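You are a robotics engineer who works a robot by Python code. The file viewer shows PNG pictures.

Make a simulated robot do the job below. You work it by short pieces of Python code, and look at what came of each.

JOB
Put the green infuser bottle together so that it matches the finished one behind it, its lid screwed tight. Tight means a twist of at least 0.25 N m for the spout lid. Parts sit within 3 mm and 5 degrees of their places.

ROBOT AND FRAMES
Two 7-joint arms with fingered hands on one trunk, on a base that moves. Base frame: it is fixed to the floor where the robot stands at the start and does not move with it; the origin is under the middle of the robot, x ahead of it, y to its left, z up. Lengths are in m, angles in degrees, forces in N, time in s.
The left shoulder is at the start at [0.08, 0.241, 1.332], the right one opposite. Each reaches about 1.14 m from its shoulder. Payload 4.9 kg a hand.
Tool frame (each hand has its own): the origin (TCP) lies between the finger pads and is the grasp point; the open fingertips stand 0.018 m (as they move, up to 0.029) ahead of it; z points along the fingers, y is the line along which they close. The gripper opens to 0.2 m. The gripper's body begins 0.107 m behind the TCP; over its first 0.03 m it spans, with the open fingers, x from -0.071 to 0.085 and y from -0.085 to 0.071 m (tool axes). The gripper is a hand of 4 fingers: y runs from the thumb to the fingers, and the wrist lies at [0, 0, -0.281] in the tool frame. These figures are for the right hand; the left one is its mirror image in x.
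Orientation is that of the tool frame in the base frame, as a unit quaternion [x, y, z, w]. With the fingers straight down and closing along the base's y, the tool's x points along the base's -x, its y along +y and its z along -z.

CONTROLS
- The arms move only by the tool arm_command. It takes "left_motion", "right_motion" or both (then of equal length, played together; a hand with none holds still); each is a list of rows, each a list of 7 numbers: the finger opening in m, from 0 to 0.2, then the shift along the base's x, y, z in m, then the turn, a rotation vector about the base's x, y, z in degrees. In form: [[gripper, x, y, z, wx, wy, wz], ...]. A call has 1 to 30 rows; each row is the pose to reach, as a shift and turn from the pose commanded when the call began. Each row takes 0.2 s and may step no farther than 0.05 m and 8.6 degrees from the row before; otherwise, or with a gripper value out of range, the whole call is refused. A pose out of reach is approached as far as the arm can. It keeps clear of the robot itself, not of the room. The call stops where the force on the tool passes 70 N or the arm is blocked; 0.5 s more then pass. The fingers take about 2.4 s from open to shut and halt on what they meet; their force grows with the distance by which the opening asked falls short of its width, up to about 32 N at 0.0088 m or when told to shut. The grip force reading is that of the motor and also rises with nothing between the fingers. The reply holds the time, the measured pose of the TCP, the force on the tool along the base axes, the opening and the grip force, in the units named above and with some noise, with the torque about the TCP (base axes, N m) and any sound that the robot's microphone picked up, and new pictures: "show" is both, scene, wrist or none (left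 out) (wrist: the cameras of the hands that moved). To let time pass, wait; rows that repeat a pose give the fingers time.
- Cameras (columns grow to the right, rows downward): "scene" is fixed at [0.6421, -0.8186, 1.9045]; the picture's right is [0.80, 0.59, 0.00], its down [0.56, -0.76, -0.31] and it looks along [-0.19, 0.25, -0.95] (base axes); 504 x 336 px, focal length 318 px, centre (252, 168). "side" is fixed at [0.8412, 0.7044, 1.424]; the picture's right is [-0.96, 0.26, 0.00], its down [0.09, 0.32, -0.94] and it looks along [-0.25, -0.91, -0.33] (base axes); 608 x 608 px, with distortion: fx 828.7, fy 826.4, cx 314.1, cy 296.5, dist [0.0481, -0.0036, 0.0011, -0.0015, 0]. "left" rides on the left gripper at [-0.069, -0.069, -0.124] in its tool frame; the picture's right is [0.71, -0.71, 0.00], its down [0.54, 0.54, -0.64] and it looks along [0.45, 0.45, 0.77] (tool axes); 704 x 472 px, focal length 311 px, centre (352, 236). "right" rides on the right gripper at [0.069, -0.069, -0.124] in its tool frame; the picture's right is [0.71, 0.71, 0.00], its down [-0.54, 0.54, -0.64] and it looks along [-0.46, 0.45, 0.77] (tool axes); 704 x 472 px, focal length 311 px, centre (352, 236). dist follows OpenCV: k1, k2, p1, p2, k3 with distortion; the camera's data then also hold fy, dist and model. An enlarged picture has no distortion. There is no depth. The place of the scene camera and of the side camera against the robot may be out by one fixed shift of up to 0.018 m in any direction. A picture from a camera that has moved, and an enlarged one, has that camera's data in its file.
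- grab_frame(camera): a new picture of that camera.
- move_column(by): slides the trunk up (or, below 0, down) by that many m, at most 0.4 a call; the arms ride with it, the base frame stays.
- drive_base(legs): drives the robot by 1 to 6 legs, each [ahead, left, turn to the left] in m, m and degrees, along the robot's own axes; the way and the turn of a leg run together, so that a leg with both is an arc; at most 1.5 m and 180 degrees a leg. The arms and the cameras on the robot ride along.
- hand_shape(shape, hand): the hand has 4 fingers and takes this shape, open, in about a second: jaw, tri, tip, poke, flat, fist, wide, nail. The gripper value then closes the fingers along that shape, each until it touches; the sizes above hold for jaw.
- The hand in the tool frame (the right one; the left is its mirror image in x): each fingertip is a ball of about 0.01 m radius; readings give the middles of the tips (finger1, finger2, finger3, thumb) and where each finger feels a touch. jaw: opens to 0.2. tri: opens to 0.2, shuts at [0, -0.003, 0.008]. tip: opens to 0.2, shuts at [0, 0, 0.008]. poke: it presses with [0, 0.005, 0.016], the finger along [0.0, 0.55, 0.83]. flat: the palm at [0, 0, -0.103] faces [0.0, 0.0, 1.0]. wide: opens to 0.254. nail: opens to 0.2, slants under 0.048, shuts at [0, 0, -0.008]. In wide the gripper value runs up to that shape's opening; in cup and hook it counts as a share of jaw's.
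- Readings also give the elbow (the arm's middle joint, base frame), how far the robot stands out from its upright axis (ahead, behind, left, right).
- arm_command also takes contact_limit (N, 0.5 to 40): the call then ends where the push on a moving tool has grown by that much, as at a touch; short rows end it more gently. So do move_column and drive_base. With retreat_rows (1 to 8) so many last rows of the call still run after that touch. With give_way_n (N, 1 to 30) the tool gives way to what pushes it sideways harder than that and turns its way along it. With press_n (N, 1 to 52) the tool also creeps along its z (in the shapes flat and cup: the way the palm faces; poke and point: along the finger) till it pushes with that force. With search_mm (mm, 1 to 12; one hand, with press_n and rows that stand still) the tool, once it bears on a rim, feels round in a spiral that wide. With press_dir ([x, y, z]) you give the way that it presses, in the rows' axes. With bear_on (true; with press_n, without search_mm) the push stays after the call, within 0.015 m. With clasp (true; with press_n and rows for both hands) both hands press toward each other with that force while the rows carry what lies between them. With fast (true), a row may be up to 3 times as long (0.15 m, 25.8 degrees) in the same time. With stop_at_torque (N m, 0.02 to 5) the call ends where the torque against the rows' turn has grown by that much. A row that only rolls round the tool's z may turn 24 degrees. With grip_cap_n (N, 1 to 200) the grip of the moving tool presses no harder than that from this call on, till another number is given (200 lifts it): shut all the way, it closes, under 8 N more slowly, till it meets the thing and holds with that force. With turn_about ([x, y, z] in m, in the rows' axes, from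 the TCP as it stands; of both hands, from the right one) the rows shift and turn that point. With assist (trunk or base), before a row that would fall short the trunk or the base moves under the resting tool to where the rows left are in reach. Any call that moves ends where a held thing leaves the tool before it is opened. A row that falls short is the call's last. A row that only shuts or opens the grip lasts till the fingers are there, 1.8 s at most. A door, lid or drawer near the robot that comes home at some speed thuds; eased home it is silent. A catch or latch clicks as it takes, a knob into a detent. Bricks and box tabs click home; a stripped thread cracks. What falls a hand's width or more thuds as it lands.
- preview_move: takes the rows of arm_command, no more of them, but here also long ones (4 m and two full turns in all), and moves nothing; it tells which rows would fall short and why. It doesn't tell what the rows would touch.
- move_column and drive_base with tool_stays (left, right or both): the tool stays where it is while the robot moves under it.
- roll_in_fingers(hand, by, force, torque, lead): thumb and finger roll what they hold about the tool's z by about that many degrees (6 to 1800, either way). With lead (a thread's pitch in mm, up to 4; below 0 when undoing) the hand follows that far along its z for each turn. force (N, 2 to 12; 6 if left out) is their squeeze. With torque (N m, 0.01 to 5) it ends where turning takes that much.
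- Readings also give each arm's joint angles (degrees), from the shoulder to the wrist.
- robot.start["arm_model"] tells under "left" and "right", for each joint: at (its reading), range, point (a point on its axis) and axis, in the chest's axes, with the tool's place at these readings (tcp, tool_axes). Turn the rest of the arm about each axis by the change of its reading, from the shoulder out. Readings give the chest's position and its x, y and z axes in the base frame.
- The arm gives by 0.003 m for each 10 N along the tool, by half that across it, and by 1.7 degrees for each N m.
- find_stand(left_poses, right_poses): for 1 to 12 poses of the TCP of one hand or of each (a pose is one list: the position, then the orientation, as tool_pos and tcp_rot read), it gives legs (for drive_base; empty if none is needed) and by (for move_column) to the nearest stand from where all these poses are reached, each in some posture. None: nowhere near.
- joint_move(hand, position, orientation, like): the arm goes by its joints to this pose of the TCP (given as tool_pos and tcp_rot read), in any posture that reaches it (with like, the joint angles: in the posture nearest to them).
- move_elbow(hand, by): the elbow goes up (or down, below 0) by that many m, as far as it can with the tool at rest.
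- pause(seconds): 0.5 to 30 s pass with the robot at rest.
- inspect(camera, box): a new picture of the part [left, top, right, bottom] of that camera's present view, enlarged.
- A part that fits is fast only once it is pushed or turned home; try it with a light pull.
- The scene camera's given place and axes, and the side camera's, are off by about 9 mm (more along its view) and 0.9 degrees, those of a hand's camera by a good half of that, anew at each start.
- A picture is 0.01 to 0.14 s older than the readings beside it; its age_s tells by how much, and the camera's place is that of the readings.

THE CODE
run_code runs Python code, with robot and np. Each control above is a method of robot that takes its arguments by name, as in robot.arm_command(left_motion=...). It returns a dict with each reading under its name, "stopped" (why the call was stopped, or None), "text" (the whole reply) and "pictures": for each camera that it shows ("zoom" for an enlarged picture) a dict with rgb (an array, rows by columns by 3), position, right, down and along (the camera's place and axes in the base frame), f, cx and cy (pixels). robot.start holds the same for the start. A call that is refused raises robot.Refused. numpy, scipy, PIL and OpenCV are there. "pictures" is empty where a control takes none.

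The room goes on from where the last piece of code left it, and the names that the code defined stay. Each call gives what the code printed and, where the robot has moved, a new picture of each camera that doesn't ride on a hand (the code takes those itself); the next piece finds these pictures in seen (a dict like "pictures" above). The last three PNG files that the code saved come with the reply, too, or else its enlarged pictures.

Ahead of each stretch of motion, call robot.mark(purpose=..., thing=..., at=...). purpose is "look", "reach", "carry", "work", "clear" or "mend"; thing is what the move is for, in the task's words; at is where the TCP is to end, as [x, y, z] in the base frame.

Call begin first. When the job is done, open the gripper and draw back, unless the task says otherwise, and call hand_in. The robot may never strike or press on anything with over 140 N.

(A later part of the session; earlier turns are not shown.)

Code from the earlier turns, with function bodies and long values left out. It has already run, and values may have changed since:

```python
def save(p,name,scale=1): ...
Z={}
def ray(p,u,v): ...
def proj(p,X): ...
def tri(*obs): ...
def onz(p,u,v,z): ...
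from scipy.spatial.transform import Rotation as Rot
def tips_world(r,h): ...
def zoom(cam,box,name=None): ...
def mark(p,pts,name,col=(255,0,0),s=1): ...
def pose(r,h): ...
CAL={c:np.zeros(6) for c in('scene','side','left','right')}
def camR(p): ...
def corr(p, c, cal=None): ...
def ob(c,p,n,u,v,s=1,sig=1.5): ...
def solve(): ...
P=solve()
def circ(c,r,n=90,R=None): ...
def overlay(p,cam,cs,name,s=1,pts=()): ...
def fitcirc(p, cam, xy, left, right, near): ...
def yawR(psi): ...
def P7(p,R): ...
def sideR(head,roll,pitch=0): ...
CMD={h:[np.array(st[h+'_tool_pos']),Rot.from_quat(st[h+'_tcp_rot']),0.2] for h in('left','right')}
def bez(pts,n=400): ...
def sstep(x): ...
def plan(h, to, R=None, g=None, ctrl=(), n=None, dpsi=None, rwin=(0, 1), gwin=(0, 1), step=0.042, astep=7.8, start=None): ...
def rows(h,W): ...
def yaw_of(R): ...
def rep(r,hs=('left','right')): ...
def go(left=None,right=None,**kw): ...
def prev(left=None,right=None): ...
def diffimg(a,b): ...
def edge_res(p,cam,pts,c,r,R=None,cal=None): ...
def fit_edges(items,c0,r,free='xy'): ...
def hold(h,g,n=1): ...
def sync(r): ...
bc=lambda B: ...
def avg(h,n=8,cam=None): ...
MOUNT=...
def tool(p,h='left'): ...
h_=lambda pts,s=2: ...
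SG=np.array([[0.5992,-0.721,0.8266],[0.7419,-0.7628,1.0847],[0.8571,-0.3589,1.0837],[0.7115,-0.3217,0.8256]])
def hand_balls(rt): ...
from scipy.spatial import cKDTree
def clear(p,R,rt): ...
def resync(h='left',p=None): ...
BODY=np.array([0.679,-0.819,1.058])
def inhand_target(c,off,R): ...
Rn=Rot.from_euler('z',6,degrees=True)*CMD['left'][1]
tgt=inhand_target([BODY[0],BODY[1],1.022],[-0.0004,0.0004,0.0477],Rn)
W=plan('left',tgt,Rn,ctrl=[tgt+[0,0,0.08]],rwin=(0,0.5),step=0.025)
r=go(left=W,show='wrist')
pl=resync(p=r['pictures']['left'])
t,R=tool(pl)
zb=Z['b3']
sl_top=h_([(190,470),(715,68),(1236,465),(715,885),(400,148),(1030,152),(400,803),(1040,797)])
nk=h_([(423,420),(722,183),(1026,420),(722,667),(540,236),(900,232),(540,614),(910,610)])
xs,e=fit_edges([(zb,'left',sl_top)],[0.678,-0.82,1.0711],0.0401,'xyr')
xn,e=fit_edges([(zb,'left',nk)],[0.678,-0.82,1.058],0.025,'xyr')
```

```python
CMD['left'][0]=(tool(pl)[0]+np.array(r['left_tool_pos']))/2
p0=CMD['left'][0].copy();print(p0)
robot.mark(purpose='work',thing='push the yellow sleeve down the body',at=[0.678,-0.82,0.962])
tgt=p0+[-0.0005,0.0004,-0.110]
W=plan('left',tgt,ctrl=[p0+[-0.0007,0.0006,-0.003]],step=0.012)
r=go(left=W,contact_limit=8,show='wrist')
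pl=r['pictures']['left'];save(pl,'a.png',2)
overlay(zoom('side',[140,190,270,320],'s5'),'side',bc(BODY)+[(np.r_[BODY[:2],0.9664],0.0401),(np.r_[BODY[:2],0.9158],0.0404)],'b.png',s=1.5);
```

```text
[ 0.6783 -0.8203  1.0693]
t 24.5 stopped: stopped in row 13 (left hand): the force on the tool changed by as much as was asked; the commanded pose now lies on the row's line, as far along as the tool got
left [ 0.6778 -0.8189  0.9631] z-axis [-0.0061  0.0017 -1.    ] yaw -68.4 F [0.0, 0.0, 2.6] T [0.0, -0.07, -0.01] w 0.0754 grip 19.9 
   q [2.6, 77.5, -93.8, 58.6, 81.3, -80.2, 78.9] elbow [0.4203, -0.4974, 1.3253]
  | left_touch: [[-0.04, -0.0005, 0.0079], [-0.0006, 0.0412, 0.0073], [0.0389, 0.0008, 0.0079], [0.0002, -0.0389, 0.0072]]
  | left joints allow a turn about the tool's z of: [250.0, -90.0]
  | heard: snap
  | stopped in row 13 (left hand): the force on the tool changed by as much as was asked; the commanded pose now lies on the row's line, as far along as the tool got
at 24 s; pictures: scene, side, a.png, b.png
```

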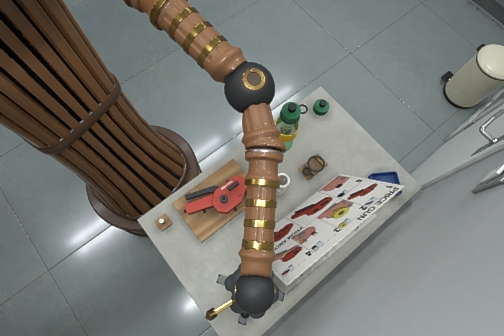

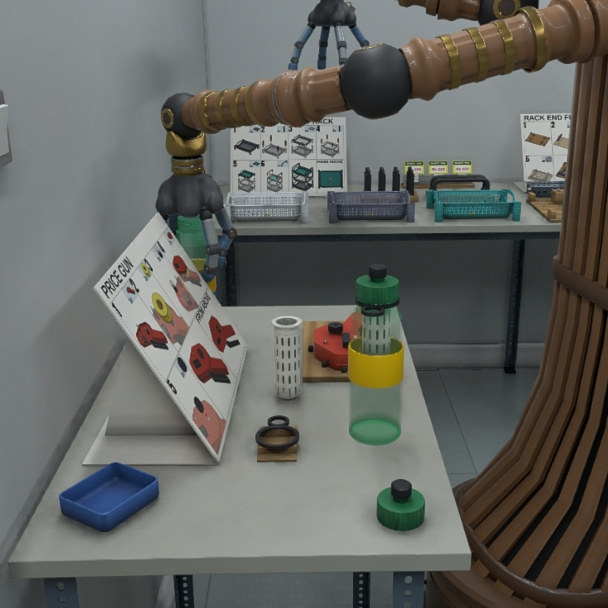

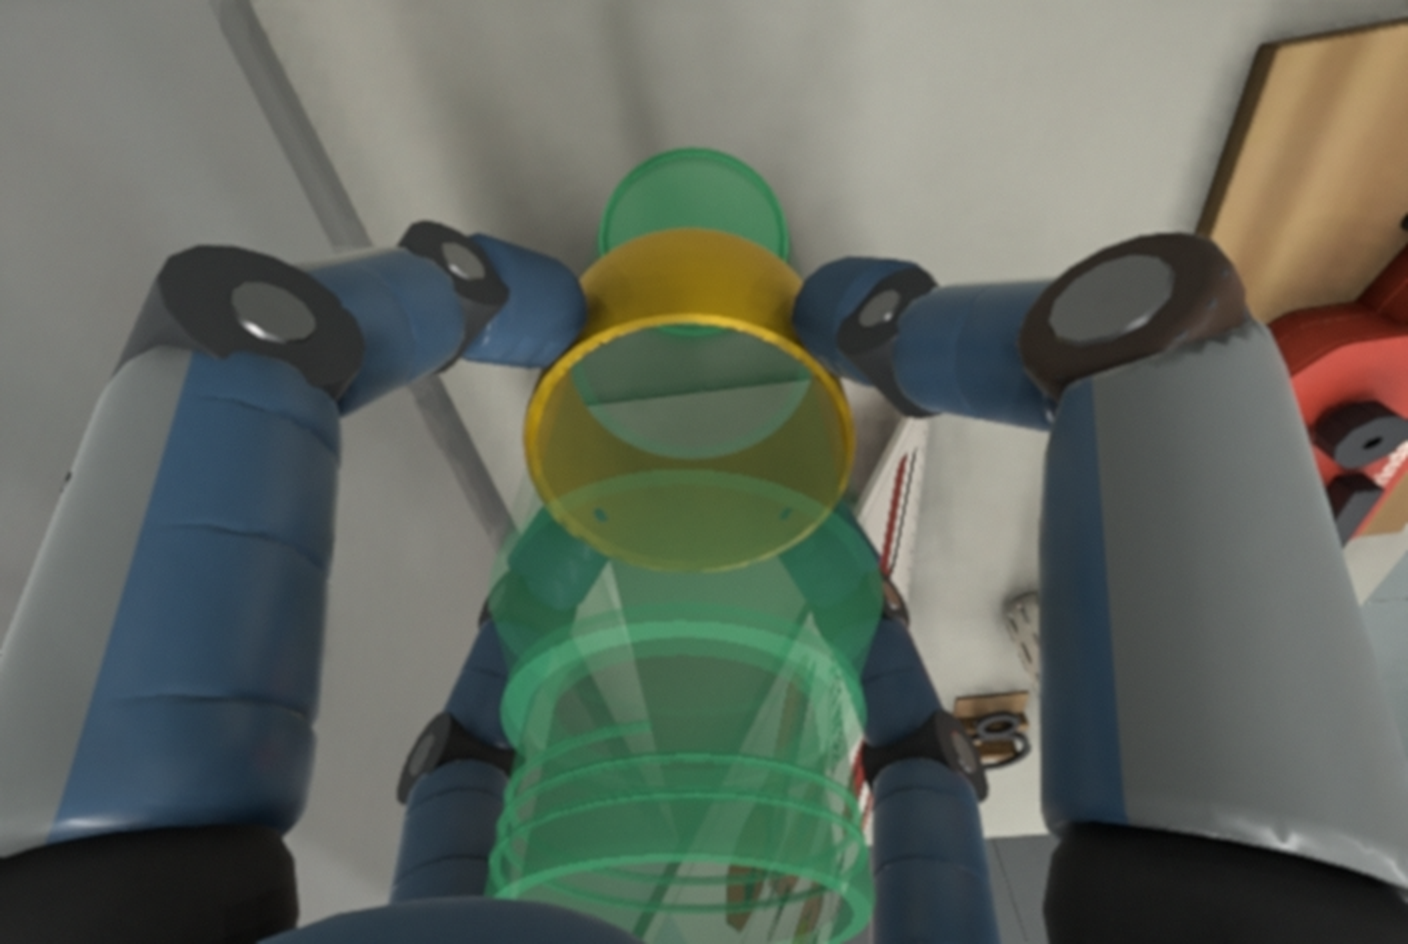

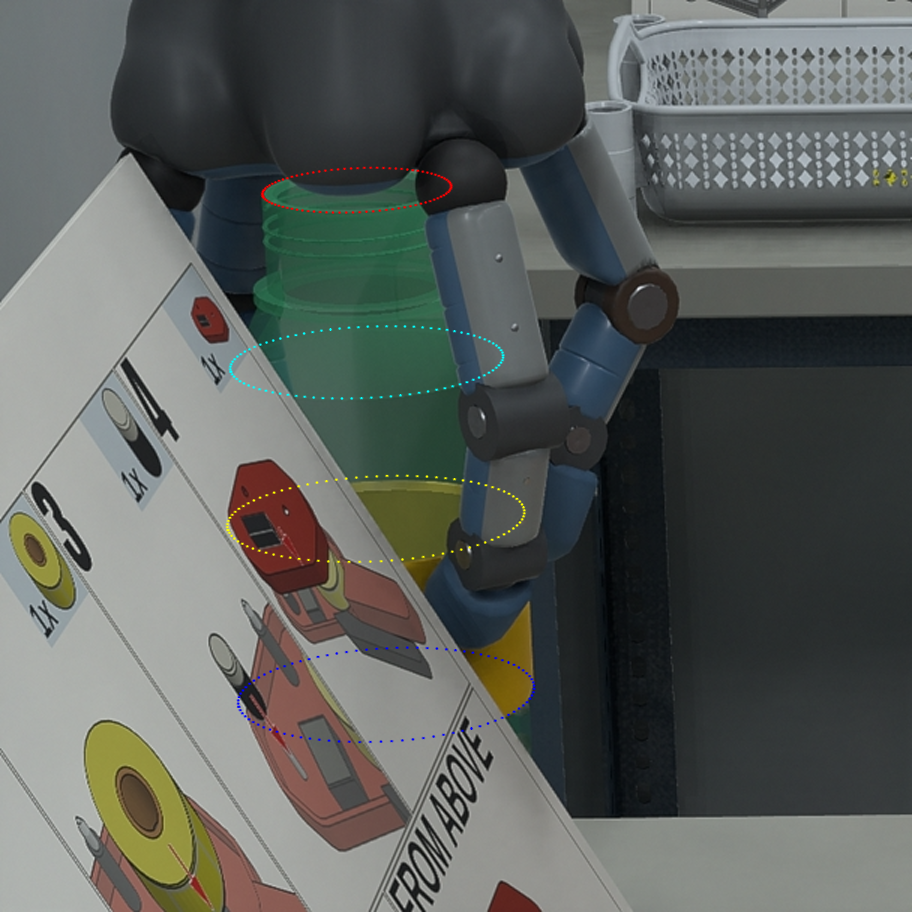

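```python
p0=CMD['left'][0].copy()
robot.mark(purpose='clear',thing='yellow sleeve',at=[float(p0[0]),float(p0[1]),1.13])
W=hold('left',0.096,1)
W+=plan('left',[p0[0],p0[1],1.13],start=(p0,CMD['left'][1],0.096),step=0.035)
r=go(left=W)
robot.mark(purpose='reach',thing='carry ring',at=[0.622,-0.343,0.847])
if not r['stopped']:
    r=robot.hand_shape(shape='tri',hand='left');rep(r,['left']);print(r['left_fingertips'])
    CMD['left'][2]=0.2
pl=robot.grab_frame(camera='left')['pictures']['left'];save(pl,'a.png',2)
overlay(zoom('side',[140,190,270,320],'s5'),'side',bc(BODY)+[(np.r_[BODY[:2],0.9664],0.0401),(np.r_[BODY[:2],0.9158],0.0404)],'b.png',s=1.5);
overlay(zoom('side',[235,385,325,475],'s6'),'side',[(P['ring'],0.032),(P['loop'],0.0165)],'c.png',s=1.5);
```

```text
t 27.3 stopped: None
left [ 0.6769 -0.8176  1.13  ] z-axis [-0.0061  0.0017 -1.    ] yaw -68.4 F [-0.4, 0.2, 0.0] T [0.0, -0.01, 0.03] w 0.0962 grip 0.1 
   q [5.0, 87.2, -87.1, 65.1, 86.5, -91.4, 81.7] elbow [0.4324, -0.4755, 1.4042]
  | left joints allow a turn about the tool's z of: [250.0, -90.0]
t 28.2 stopped: None
left [ 0.6768 -0.8177  1.1298] z-axis [-0.0061  0.0017 -1.    ] yaw -68.4 F [0.1, -0.2, -0.6] T [0.01, 0.01, 0.01] w 0.1905 grip 0.1 
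   q [5.0, 87.2, -87.1, 65.0, 86.5, -91.4, 81.7] elbow [0.4324, -0.4755, 1.4042]
[[-0.109, -0.0003, 0.0098], [0.0, 0.1092, 0.0089], [0.1092, 0.0002, 0.0089], [-0.0009, -0.1091, 0.0082]]
at 28 s; pictures: scene, side, a.png, b.png, c.png
```

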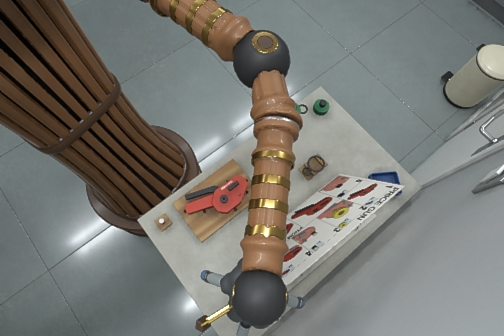

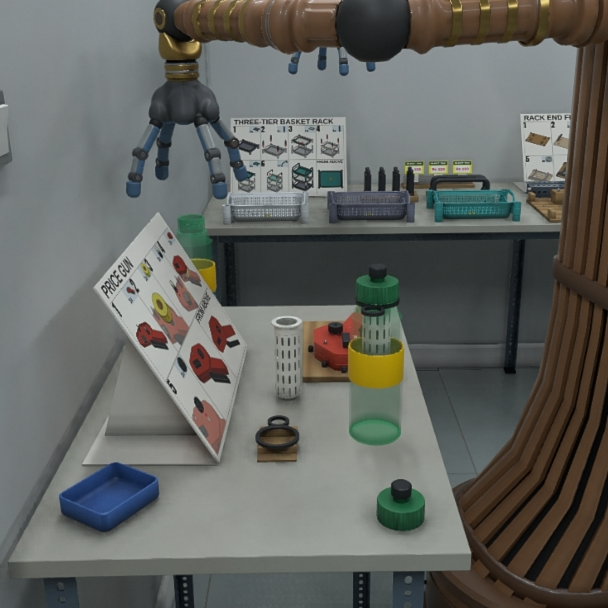

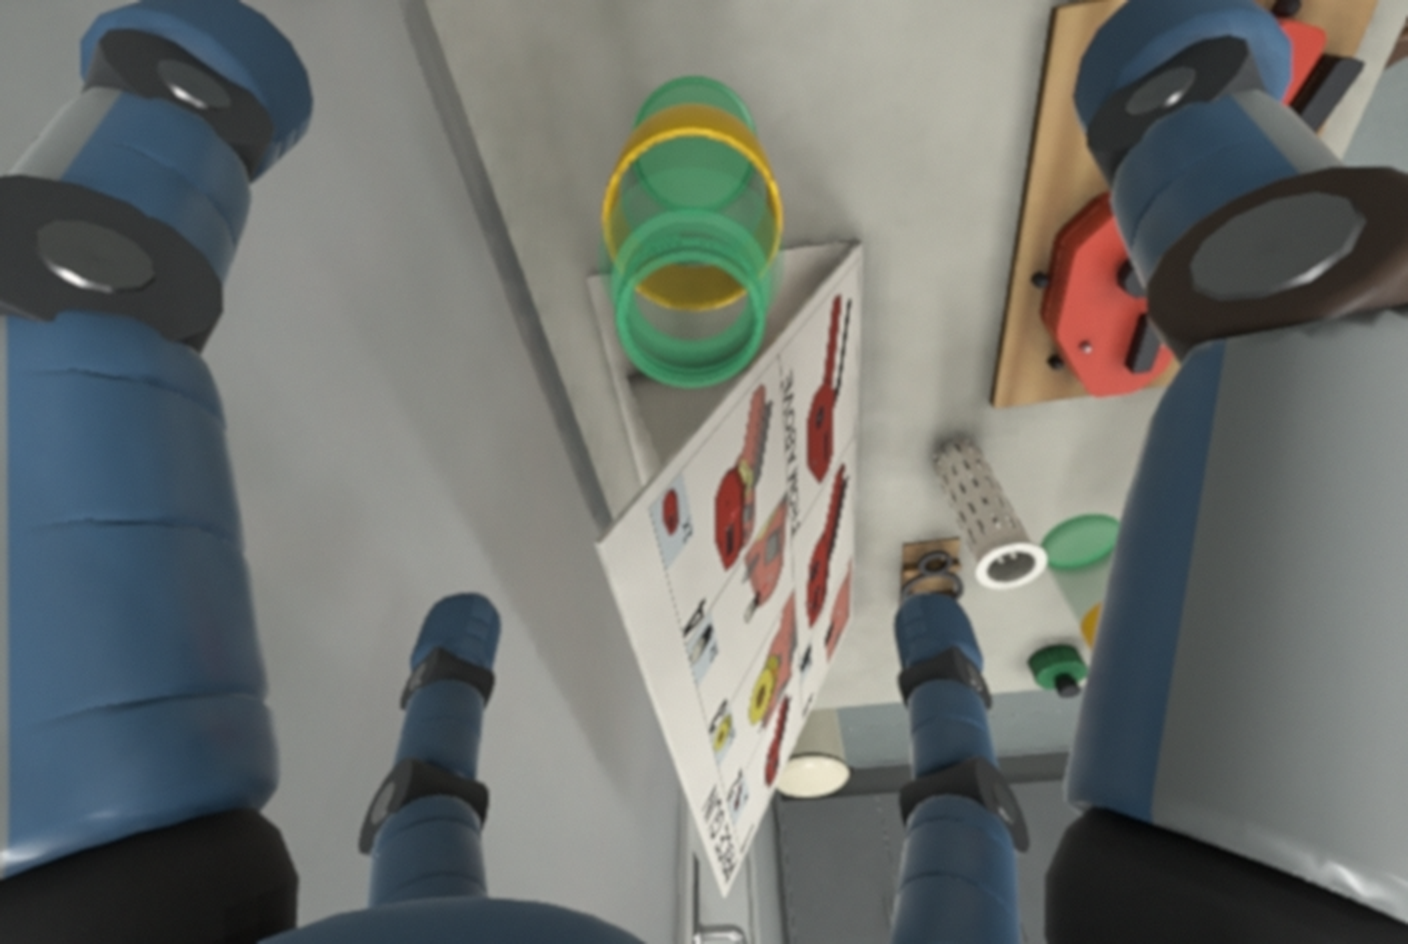

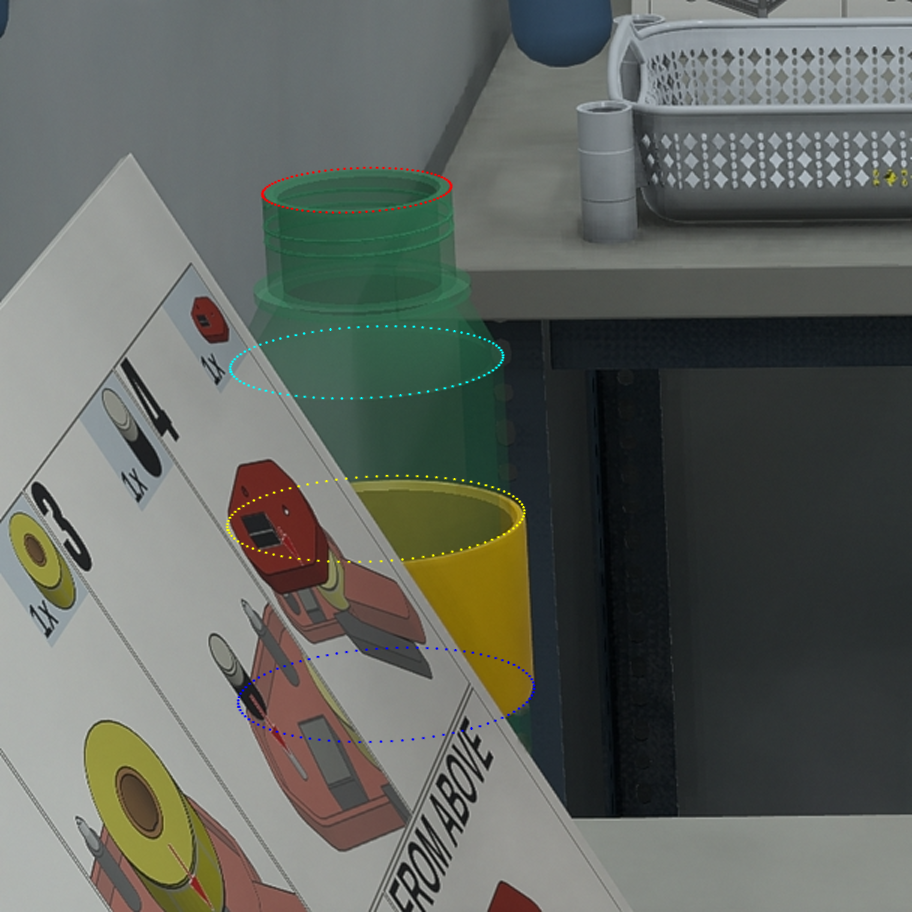

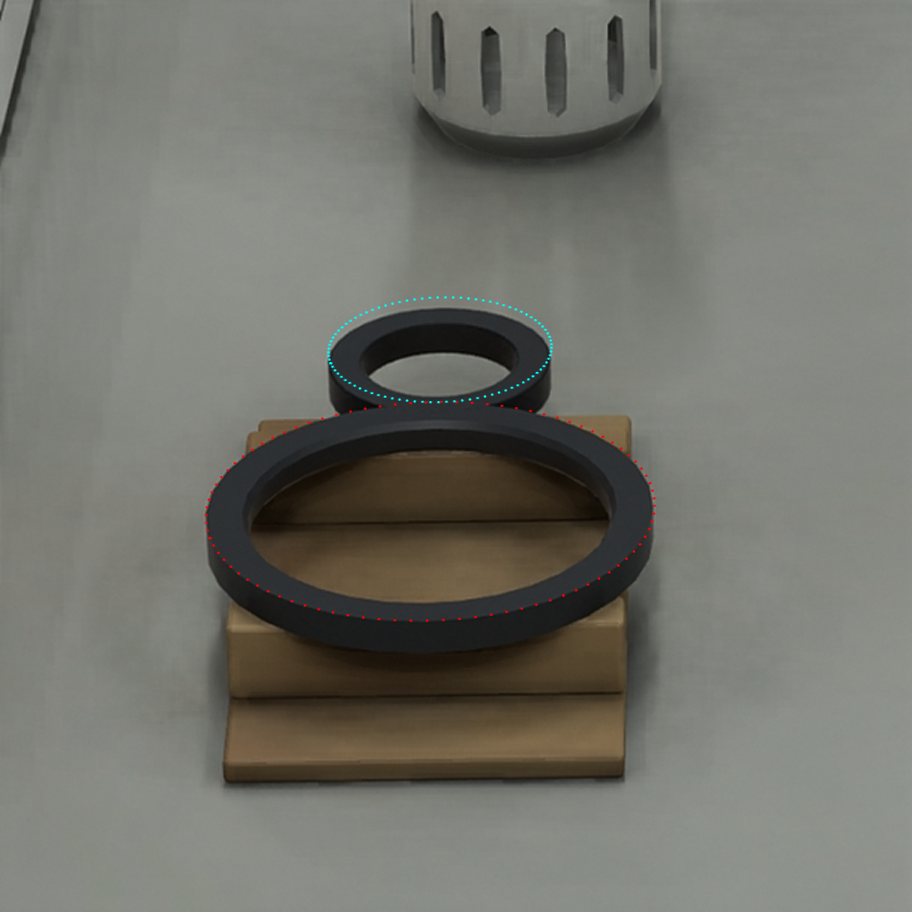

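```python
RING=P['ring'].copy()
CMD['left'][0]=np.array([0.6768,-0.8177,1.13])
Rl=Rot.from_rotvec([0,-0.002,0])*yawR(166)
W=plan('left',[RING[0],RING[1]-0.002,1.11],Rl,g=0.086,ctrl=[[0.63,-0.45,1.17]],gwin=(0,0.8),astep=8.3)
print(len(W));prev(left=W)
r=go(left=W)
tp=np.array(r['left_fingertips']);print(tp)
if not r['stopped'] and abs(tp[0,0])<0.06 and abs(tp[2,0])<0.06 and abs(tp[3,1])<0.06:
    W=plan('left',[RING[0],RING[1],0.875],step=0.04)
    r=go(left=W,show='wrist');print(r['left_fingertips'])
    pl=r['pictures']['left']
    overlay(pl,'left',[(RING,0.032),(P['loop']-[0,0,0.0013],0.0165)],'a.png',s=2,pts=tips_world(r,'left'));
    overlay(zoom('side',[205,340,345,480],'s7'),'side',[(RING,0.032)],'c.png',s=1.5,pts=tips_world(r,'left'));
```

```text
19
every row is in reach
left fingertips at the last pose, as now bent (base frame): [[0.517, -0.321, 1.101], [0.597, -0.453, 1.1], [0.729, -0.373, 1.1], [0.65, -0.239, 1.101]]
t 33.1 stopped: None
left [ 0.6225 -0.3478  1.1078] z-axis [-0.0022 -0.0018 -1.    ] yaw 166.4 F [0.2, 0.7, 0.2] T [-0.01, 0.02, 0.05] w 0.0862 grip 0.1 
   q [56.4, 85.9, -90.5, 93.8, 85.9, -89.5, -66.0] elbow [0.2674, -0.1274, 1.3962]
  | left joints allow a turn about the tool's z of: [100.0, -240.0]
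[[-0.0532 -0.0005  0.0079]
 [-0.0001  0.0525  0.0072]
 [ 0.0518  0.      0.0085]
 [ 0.0002 -0.0532  0.0078]]
t 35.2 stopped: None
left [ 0.6226 -0.3457  0.8732] z-axis [-0.0022 -0.0017 -1.    ] yaw 166.3 F [-0.7, -0.1, -0.1] T [0.0, 0.05, -0.04] w 0.0862 grip 0.2 
   q [53.8, 70.8, -102.7, 82.1, 72.1, -75.2, -70.7] elbow [0.2642, -0.1619, 1.2722]
  | left joints allow a turn about the tool's z of: [100.0, -270.0]
[[-0.0532, -0.0005, 0.0079], [-0.0001, 0.0525, 0.0072], [0.0518, 0.0, 0.0085], [0.0002, -0.0532, 0.0078]]
at 35 s; pictures: scene, side, a.png, c.png
```

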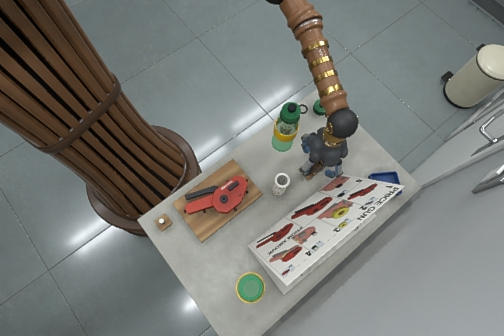

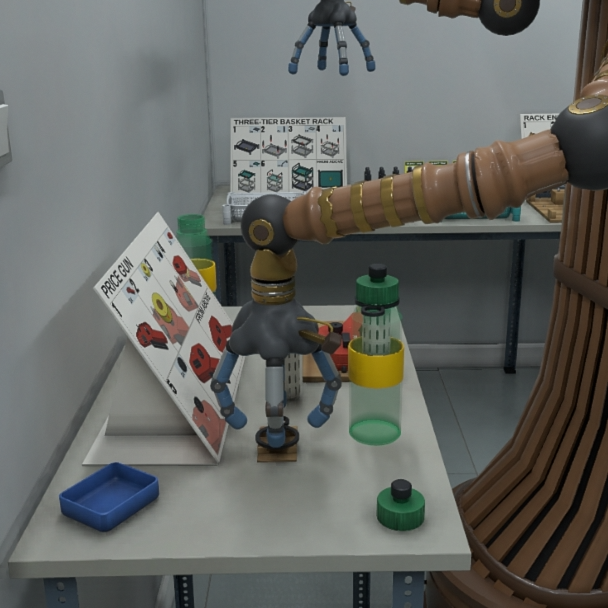

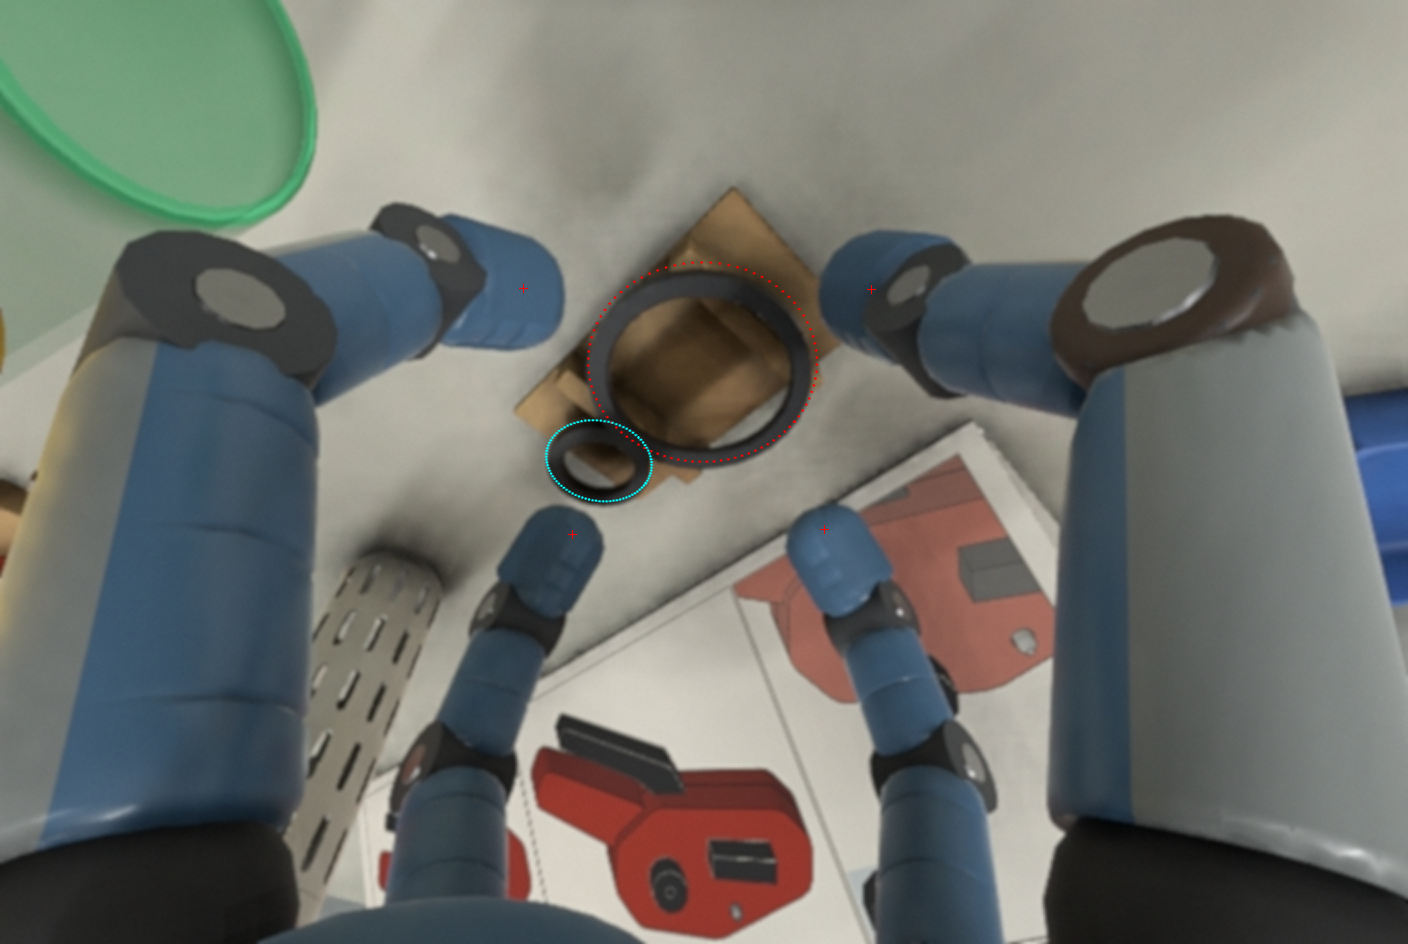

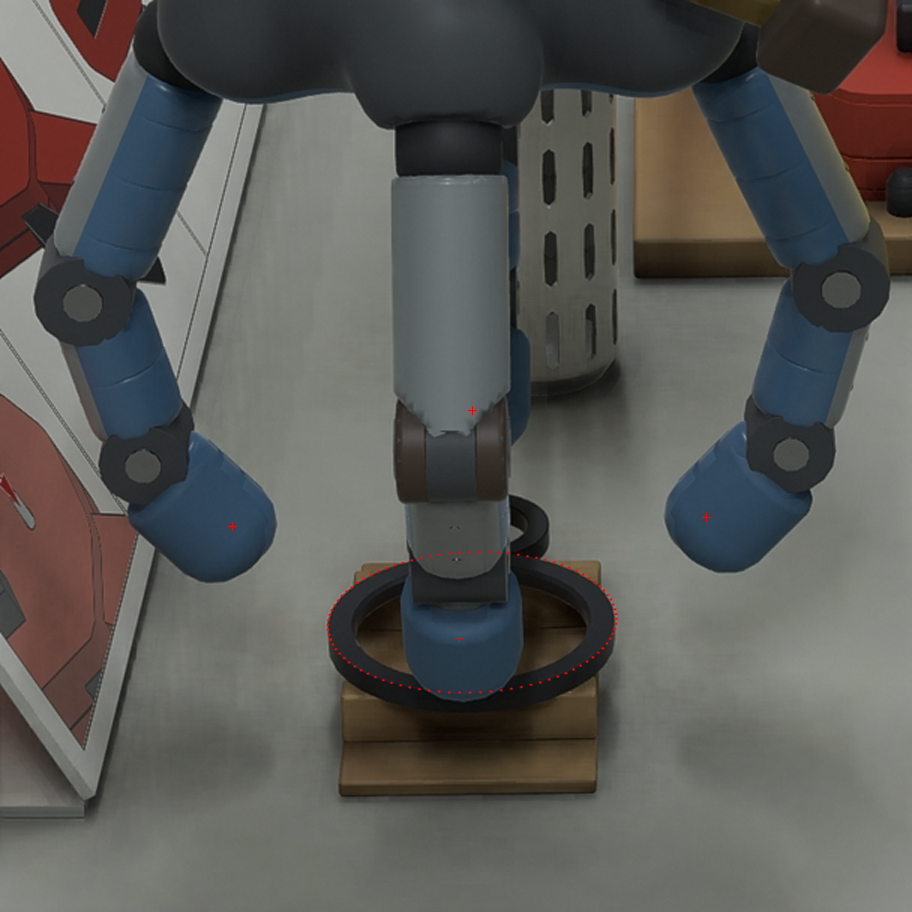

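```python
print(r['left_shape']);r_ring=r;print(tool(pl)[0],r['left_tool_pos'])
save(zoom('left',[240,115,450,256],'rg'),'a.png',2)
c=tri((corr(pl,'left'),973/2,423/2),(corr(Z['s7'],'side'),88/1.5,770/1.5));print('sign corner',c)
```

```text
tri
[ 0.6225 -0.346   0.8736] [0.6226, -0.3457, 0.8732]
sign corner (array([ 0.7114, -0.3209,  0.8296]), [0.0008, 0.0008])
at 35 s; pictures: a.png
```

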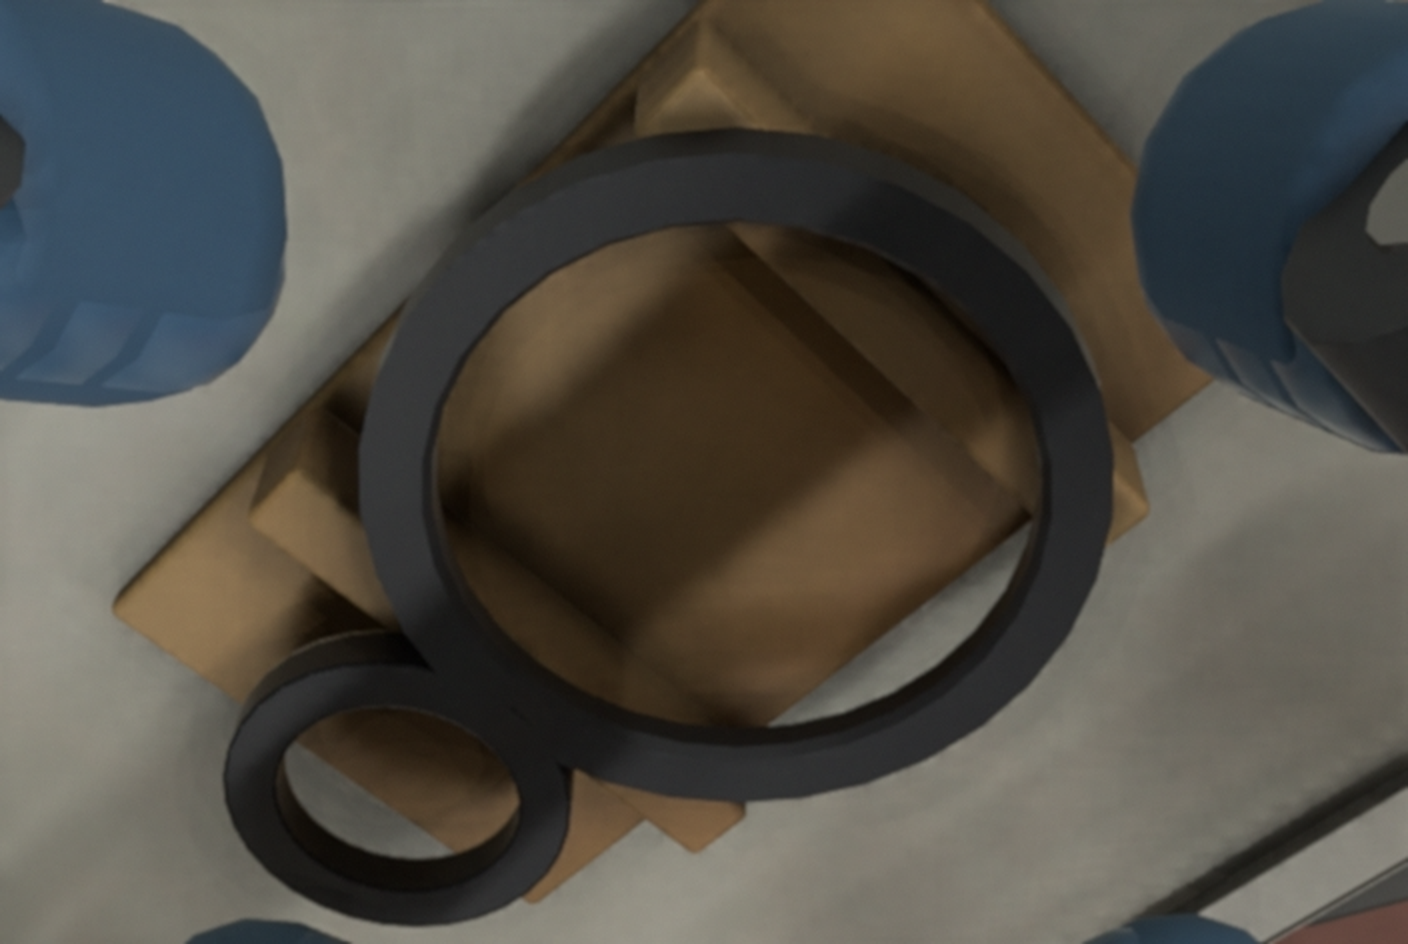

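```python
zb=Z['rg']
ring_l=h_([(360,490),(740,800),(1112,480),(1000,712),(600,780),(1080,600),(385,600)])
ring_s=h_([(207,519),(654,510),(430,404),(425,620),(270,432),(590,428)],1.5)
x,e=fit_edges([(zb,'left',ring_l),(Z['s6'],'side',ring_s)],RING,0.032,'xyzr');print('ring both',x,e)
xr,e=fit_edges([(zb,'left',ring_l)],[*RING[:2],0.8415],0.032,'xyr');print('ring',xr,e)
loop_l=h_([(224,782),(410,925),(570,800),(370,662),(280,880),(520,891)])
xl,e=fit_edges([(zb,'left',loop_l)],[0.611,-0.388,0.8415],0.0165,'xyr');print('loop',xl,e)
print('inner',fit_edges([(zb,'left',h_([(432,470),(740,221),(1046,470),(750,731)]))],[*RING[:2],0.840],0.0265,'xyr'))
e_l=(xl[:3]-xr[:3]);d_l=np.linalg.norm(e_l);e_l/=d_l;print(d_l,np.degrees(np.arctan2(e_l[1],e_l[0])))
e_t=np.array([-e_l[1],e_l[0],0]);q=corr(zb,'left')
for n,u,v in[('rib1',252,520),('rib1',300,472),('rib1',696,853),('rib1',745,816),('rib2',700,70),('rib2',1147,510)]:
    X=onz(q,u/2,v/2,0.8365)-xr[:3];print(n,round(X@e_l,4),round(X@e_t,4))
SG[3]=[0.7114,-0.3209,0.829];SG[0]=[0.5991,-0.7212,0.828]
gs=np.array([SG[0]+a*(SG[1]-SG[0])+b*(SG[3]-SG[0]) for a in np.linspace(0,1,120) for b in np.linspace(0,1,160)]);kd=cKDTree(gs)
cen=xr[:3]+e_l*(d_l+xl[3]-xr[3])/2;print('grip centre',cen,'length',d_l+xl[3]+xr[3])
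for rt in(0.06,0.062,0.064):print(rt,clear(cen+[0,0,0.0055],yawR(166),rt))
```

```text
ring both [ 0.6227 -0.3461  0.8408  0.0323] 3.48
ring [ 0.6234 -0.3468  0.8415  0.0318] 0.99
loop [ 0.6121 -0.3905  0.8415  0.0163] 0.64
inner (array([ 0.6234, -0.3462,  0.84  ,  0.0258]), 2.65)
0.04512795520369785 -104.49767621766395
rib1 0.033 -0.0273
rib1 0.026 -0.0273
rib1 0.0329 0.0277
rib1 0.026 0.0276
rib2 -0.0237 -0.0277
rib2 -0.024 0.0272
grip centre [ 0.6197 -0.3612  0.8415] length 0.09323011613306895
0.06 0.004707741982440268
0.062 0.003553362269923423
0.064 0.0023131463806214322
at 35 s; pictures: none, as the robot has not moved
```

```python
t,R=tool(Z['b3']);e=R.inv().apply(xs[:3]-t);print('sleeve in tool as seen',e)
dtool=np.array([-0.0004-e[0],0.0004-e[1],0])
CAL['left'][:3]+=MOUNT['left'][1].T@dtool;print(CAL['left'])
xr,e1=fit_edges([(zb,'left',ring_l)],[*RING[:2],0.8412],0.032,'xyr');xl,e2=fit_edges([(zb,'left',loop_l)],[0.611,-0.388,0.8412],0.0165,'xyr')
print(xr,xl,fit_edges([(zb,'left',ring_l),(Z['s6'],'side',ring_s)],RING,0.032,'xyzr'))
cen=xr[:3]+e_l*(d_l+xl[3]-xr[3])/2
CMD['left'][0]=(tool(pl)[0]+np.array(r_ring['left_tool_pos']))/2
tgt=np.r_[cen[:2]-0.0006*e_t[:2],0.8387+0.008];print(tgt,e_t)
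W=plan('left',tgt,g=0.1015,ctrl=[tgt+[0,0,0.03],tgt+[0,0,0.025]],gwin=(0,0.35),n=7)
print([(w[0],round(w[2],4)) for w in W])
robot.mark(purpose='reach',thing='carry ring',at=[float(v) for v in tgt])
r=go(left=W,contact_limit=4,show='wrist');print(r['left_fingertips'])
pl=r['pictures']['left']
overlay(pl,'left',[(xr[:3],xr[3]),(xl[:3],xl[3])],'a.png',s=2,pts=tips_world(r,'left'));
overlay(zoom('side',[205,350,345,490],'s7'),'side',[],'c.png',s=1.5,pts=tips_world(r,'left'));
```

```text
sleeve in tool as seen [ 0.0006  0.0025 -0.0023]
[ 0.0027 -0.0021  0.0037 -0.0034 -0.0015  0.0054]
[ 0.623  -0.3447  0.8412  0.0319] [ 0.6117 -0.3885  0.8412  0.0163] (array([ 0.6225, -0.344 ,  0.8416,  0.032 ]), 1.87)
[ 0.6187 -0.3589  0.8467] [ 0.9682 -0.2503  0.    ]
[(array([ 0.6221, -0.3476,  0.8738]), np.float64(0.0923)), (array([ 0.6205, -0.3528,  0.8742]), np.float64(0.0987)), (array([ 0.6191, -0.3577,  0.8693]), np.float64(0.1015)), (array([ 0.6188, -0.3587,  0.8617]), np.float64(0.1015)), (array([ 0.6187, -0.3589,  0.854 ]), np.float64(0.1015)), (array([ 0.6187, -0.3589,  0.8485]), np.float64(0.1015)), (array([ 0.6187, -0.3589,  0.8467]), np.float64(0.1015))]
t 37.3 stopped: None
left [ 0.6188 -0.3582  0.8469] z-axis [-0.0022 -0.0017 -1.    ] yaw 166.3 F [-0.5, 0.4, -0.5] T [0.01, -0.01, 0.0] w 0.1009 grip 0.0 
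   q [52.8, 68.5, -103.6, 81.0, 70.1, -73.9, -69.9] elbow [0.2641, -0.1713, 1.259]
  | left joints allow a turn about the tool's z of: [100.0, -270.0]
[[-0.0603, 0.0006, 0.0078], [0.0, 0.06, 0.0085], [0.0609, -0.0001, 0.0083], [-0.0003, -0.0604, 0.0082]]
at 37 s; pictures: scene, side, a.png, c.png
```

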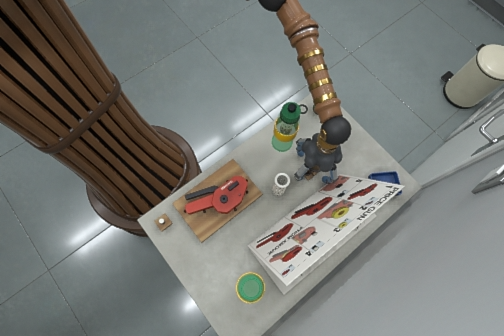

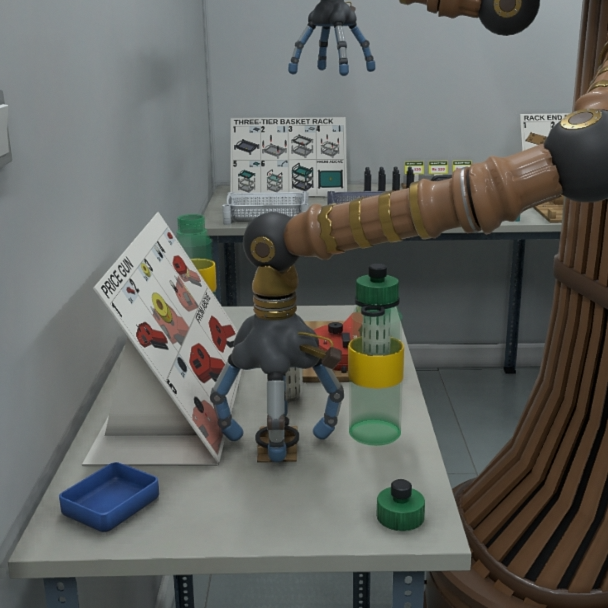

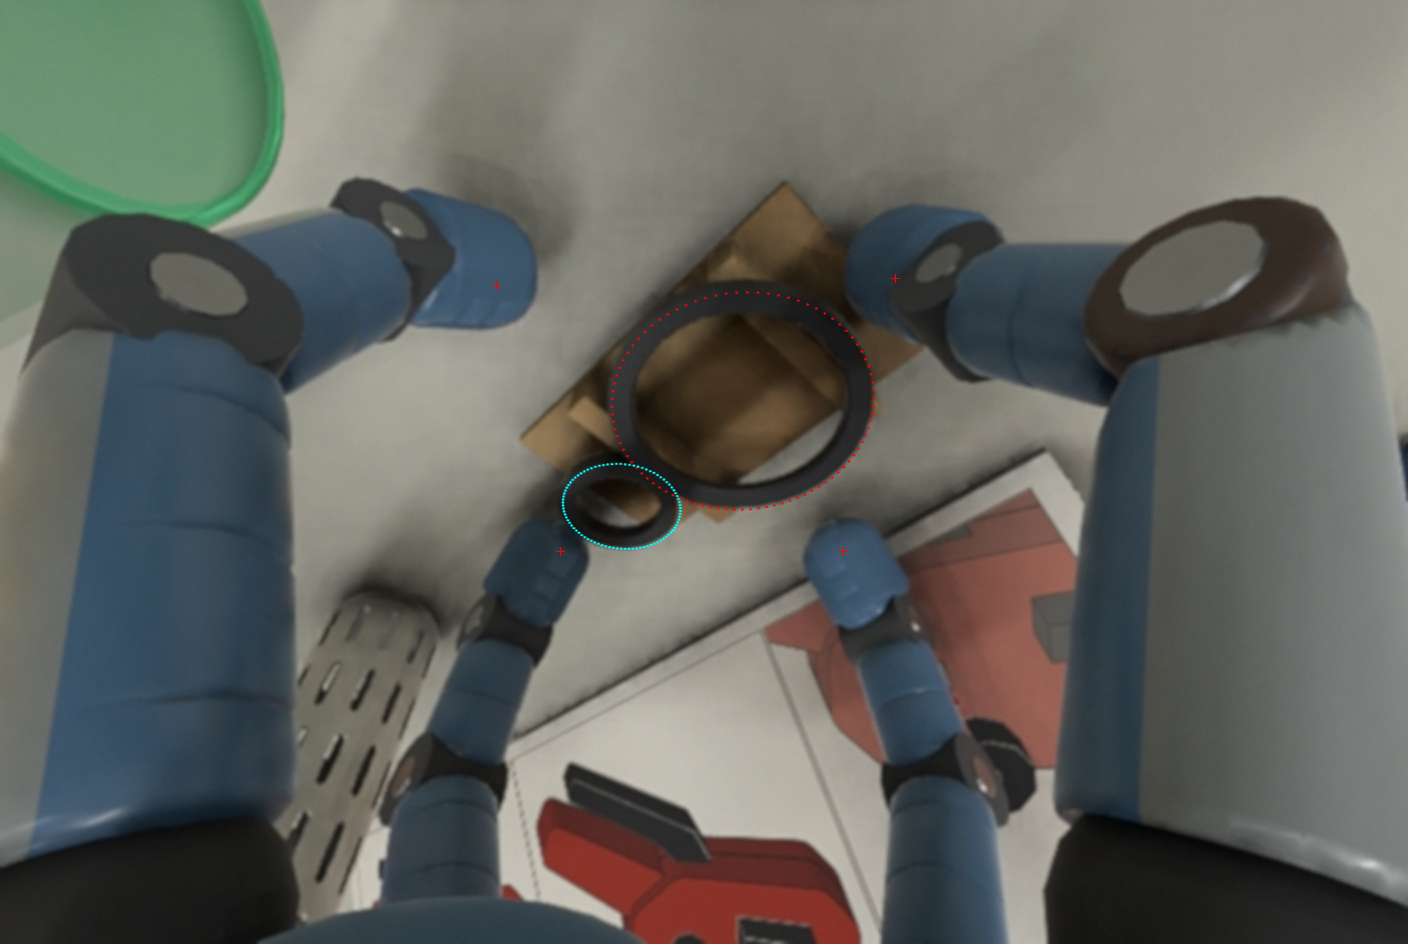

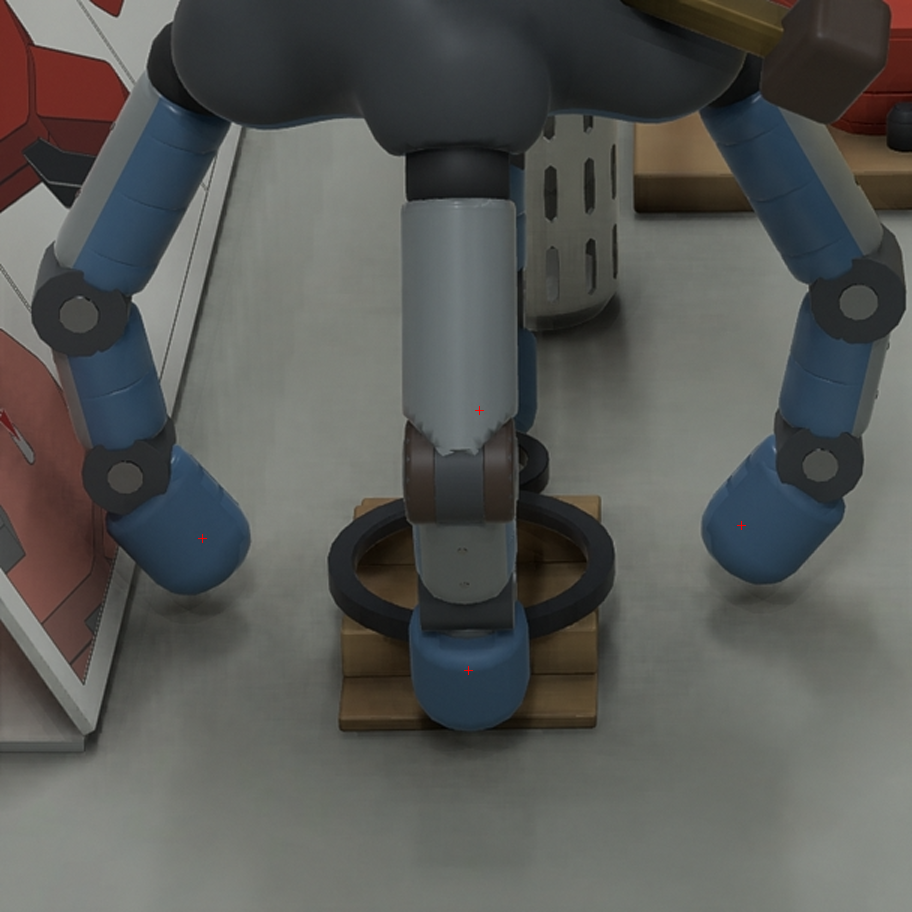

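```python
CMD['left'][0]=tgt.copy()
r=go(left=hold('left',0.05),grip_cap_n=10,show='wrist');print(r['left_fingertips'])
pl=r['pictures']['left']
save(zoom('left',[210,110,490,298],'rg2'),'a.png',2)
save(zoom('side',[225,385,325,485],'s8'),'c.png',1.5)
```

```text
t 38.2 stopped: None
left [ 0.619  -0.3582  0.8471] z-axis [-0.0022 -0.0018 -1.    ] yaw 166.4 F [0.0, -0.3, 0.1] T [0.0, -0.02, 0.01] w 0.0792 grip 9.7 
   q [52.8, 68.5, -103.6, 81.0, 70.1, -73.8, -69.9] elbow [0.2677, -0.1687, 1.2584]
  | left_touch: [-, [-0.0009, 0.0469, 0.0073], [0.0293, -0.0026, 0.0085], [0.0012, -0.0466, 0.0083]]
  | left joints allow a turn about the tool's z of: [100.0, -270.0]
[[-0.0386, 0.0002, 0.0085], [-0.0007, 0.0555, 0.0081], [0.0378, 0.0001, 0.0072], [0.0005, -0.0546, 0.0083]]
at 38 s; pictures: scene, side, a.png, c.png
```

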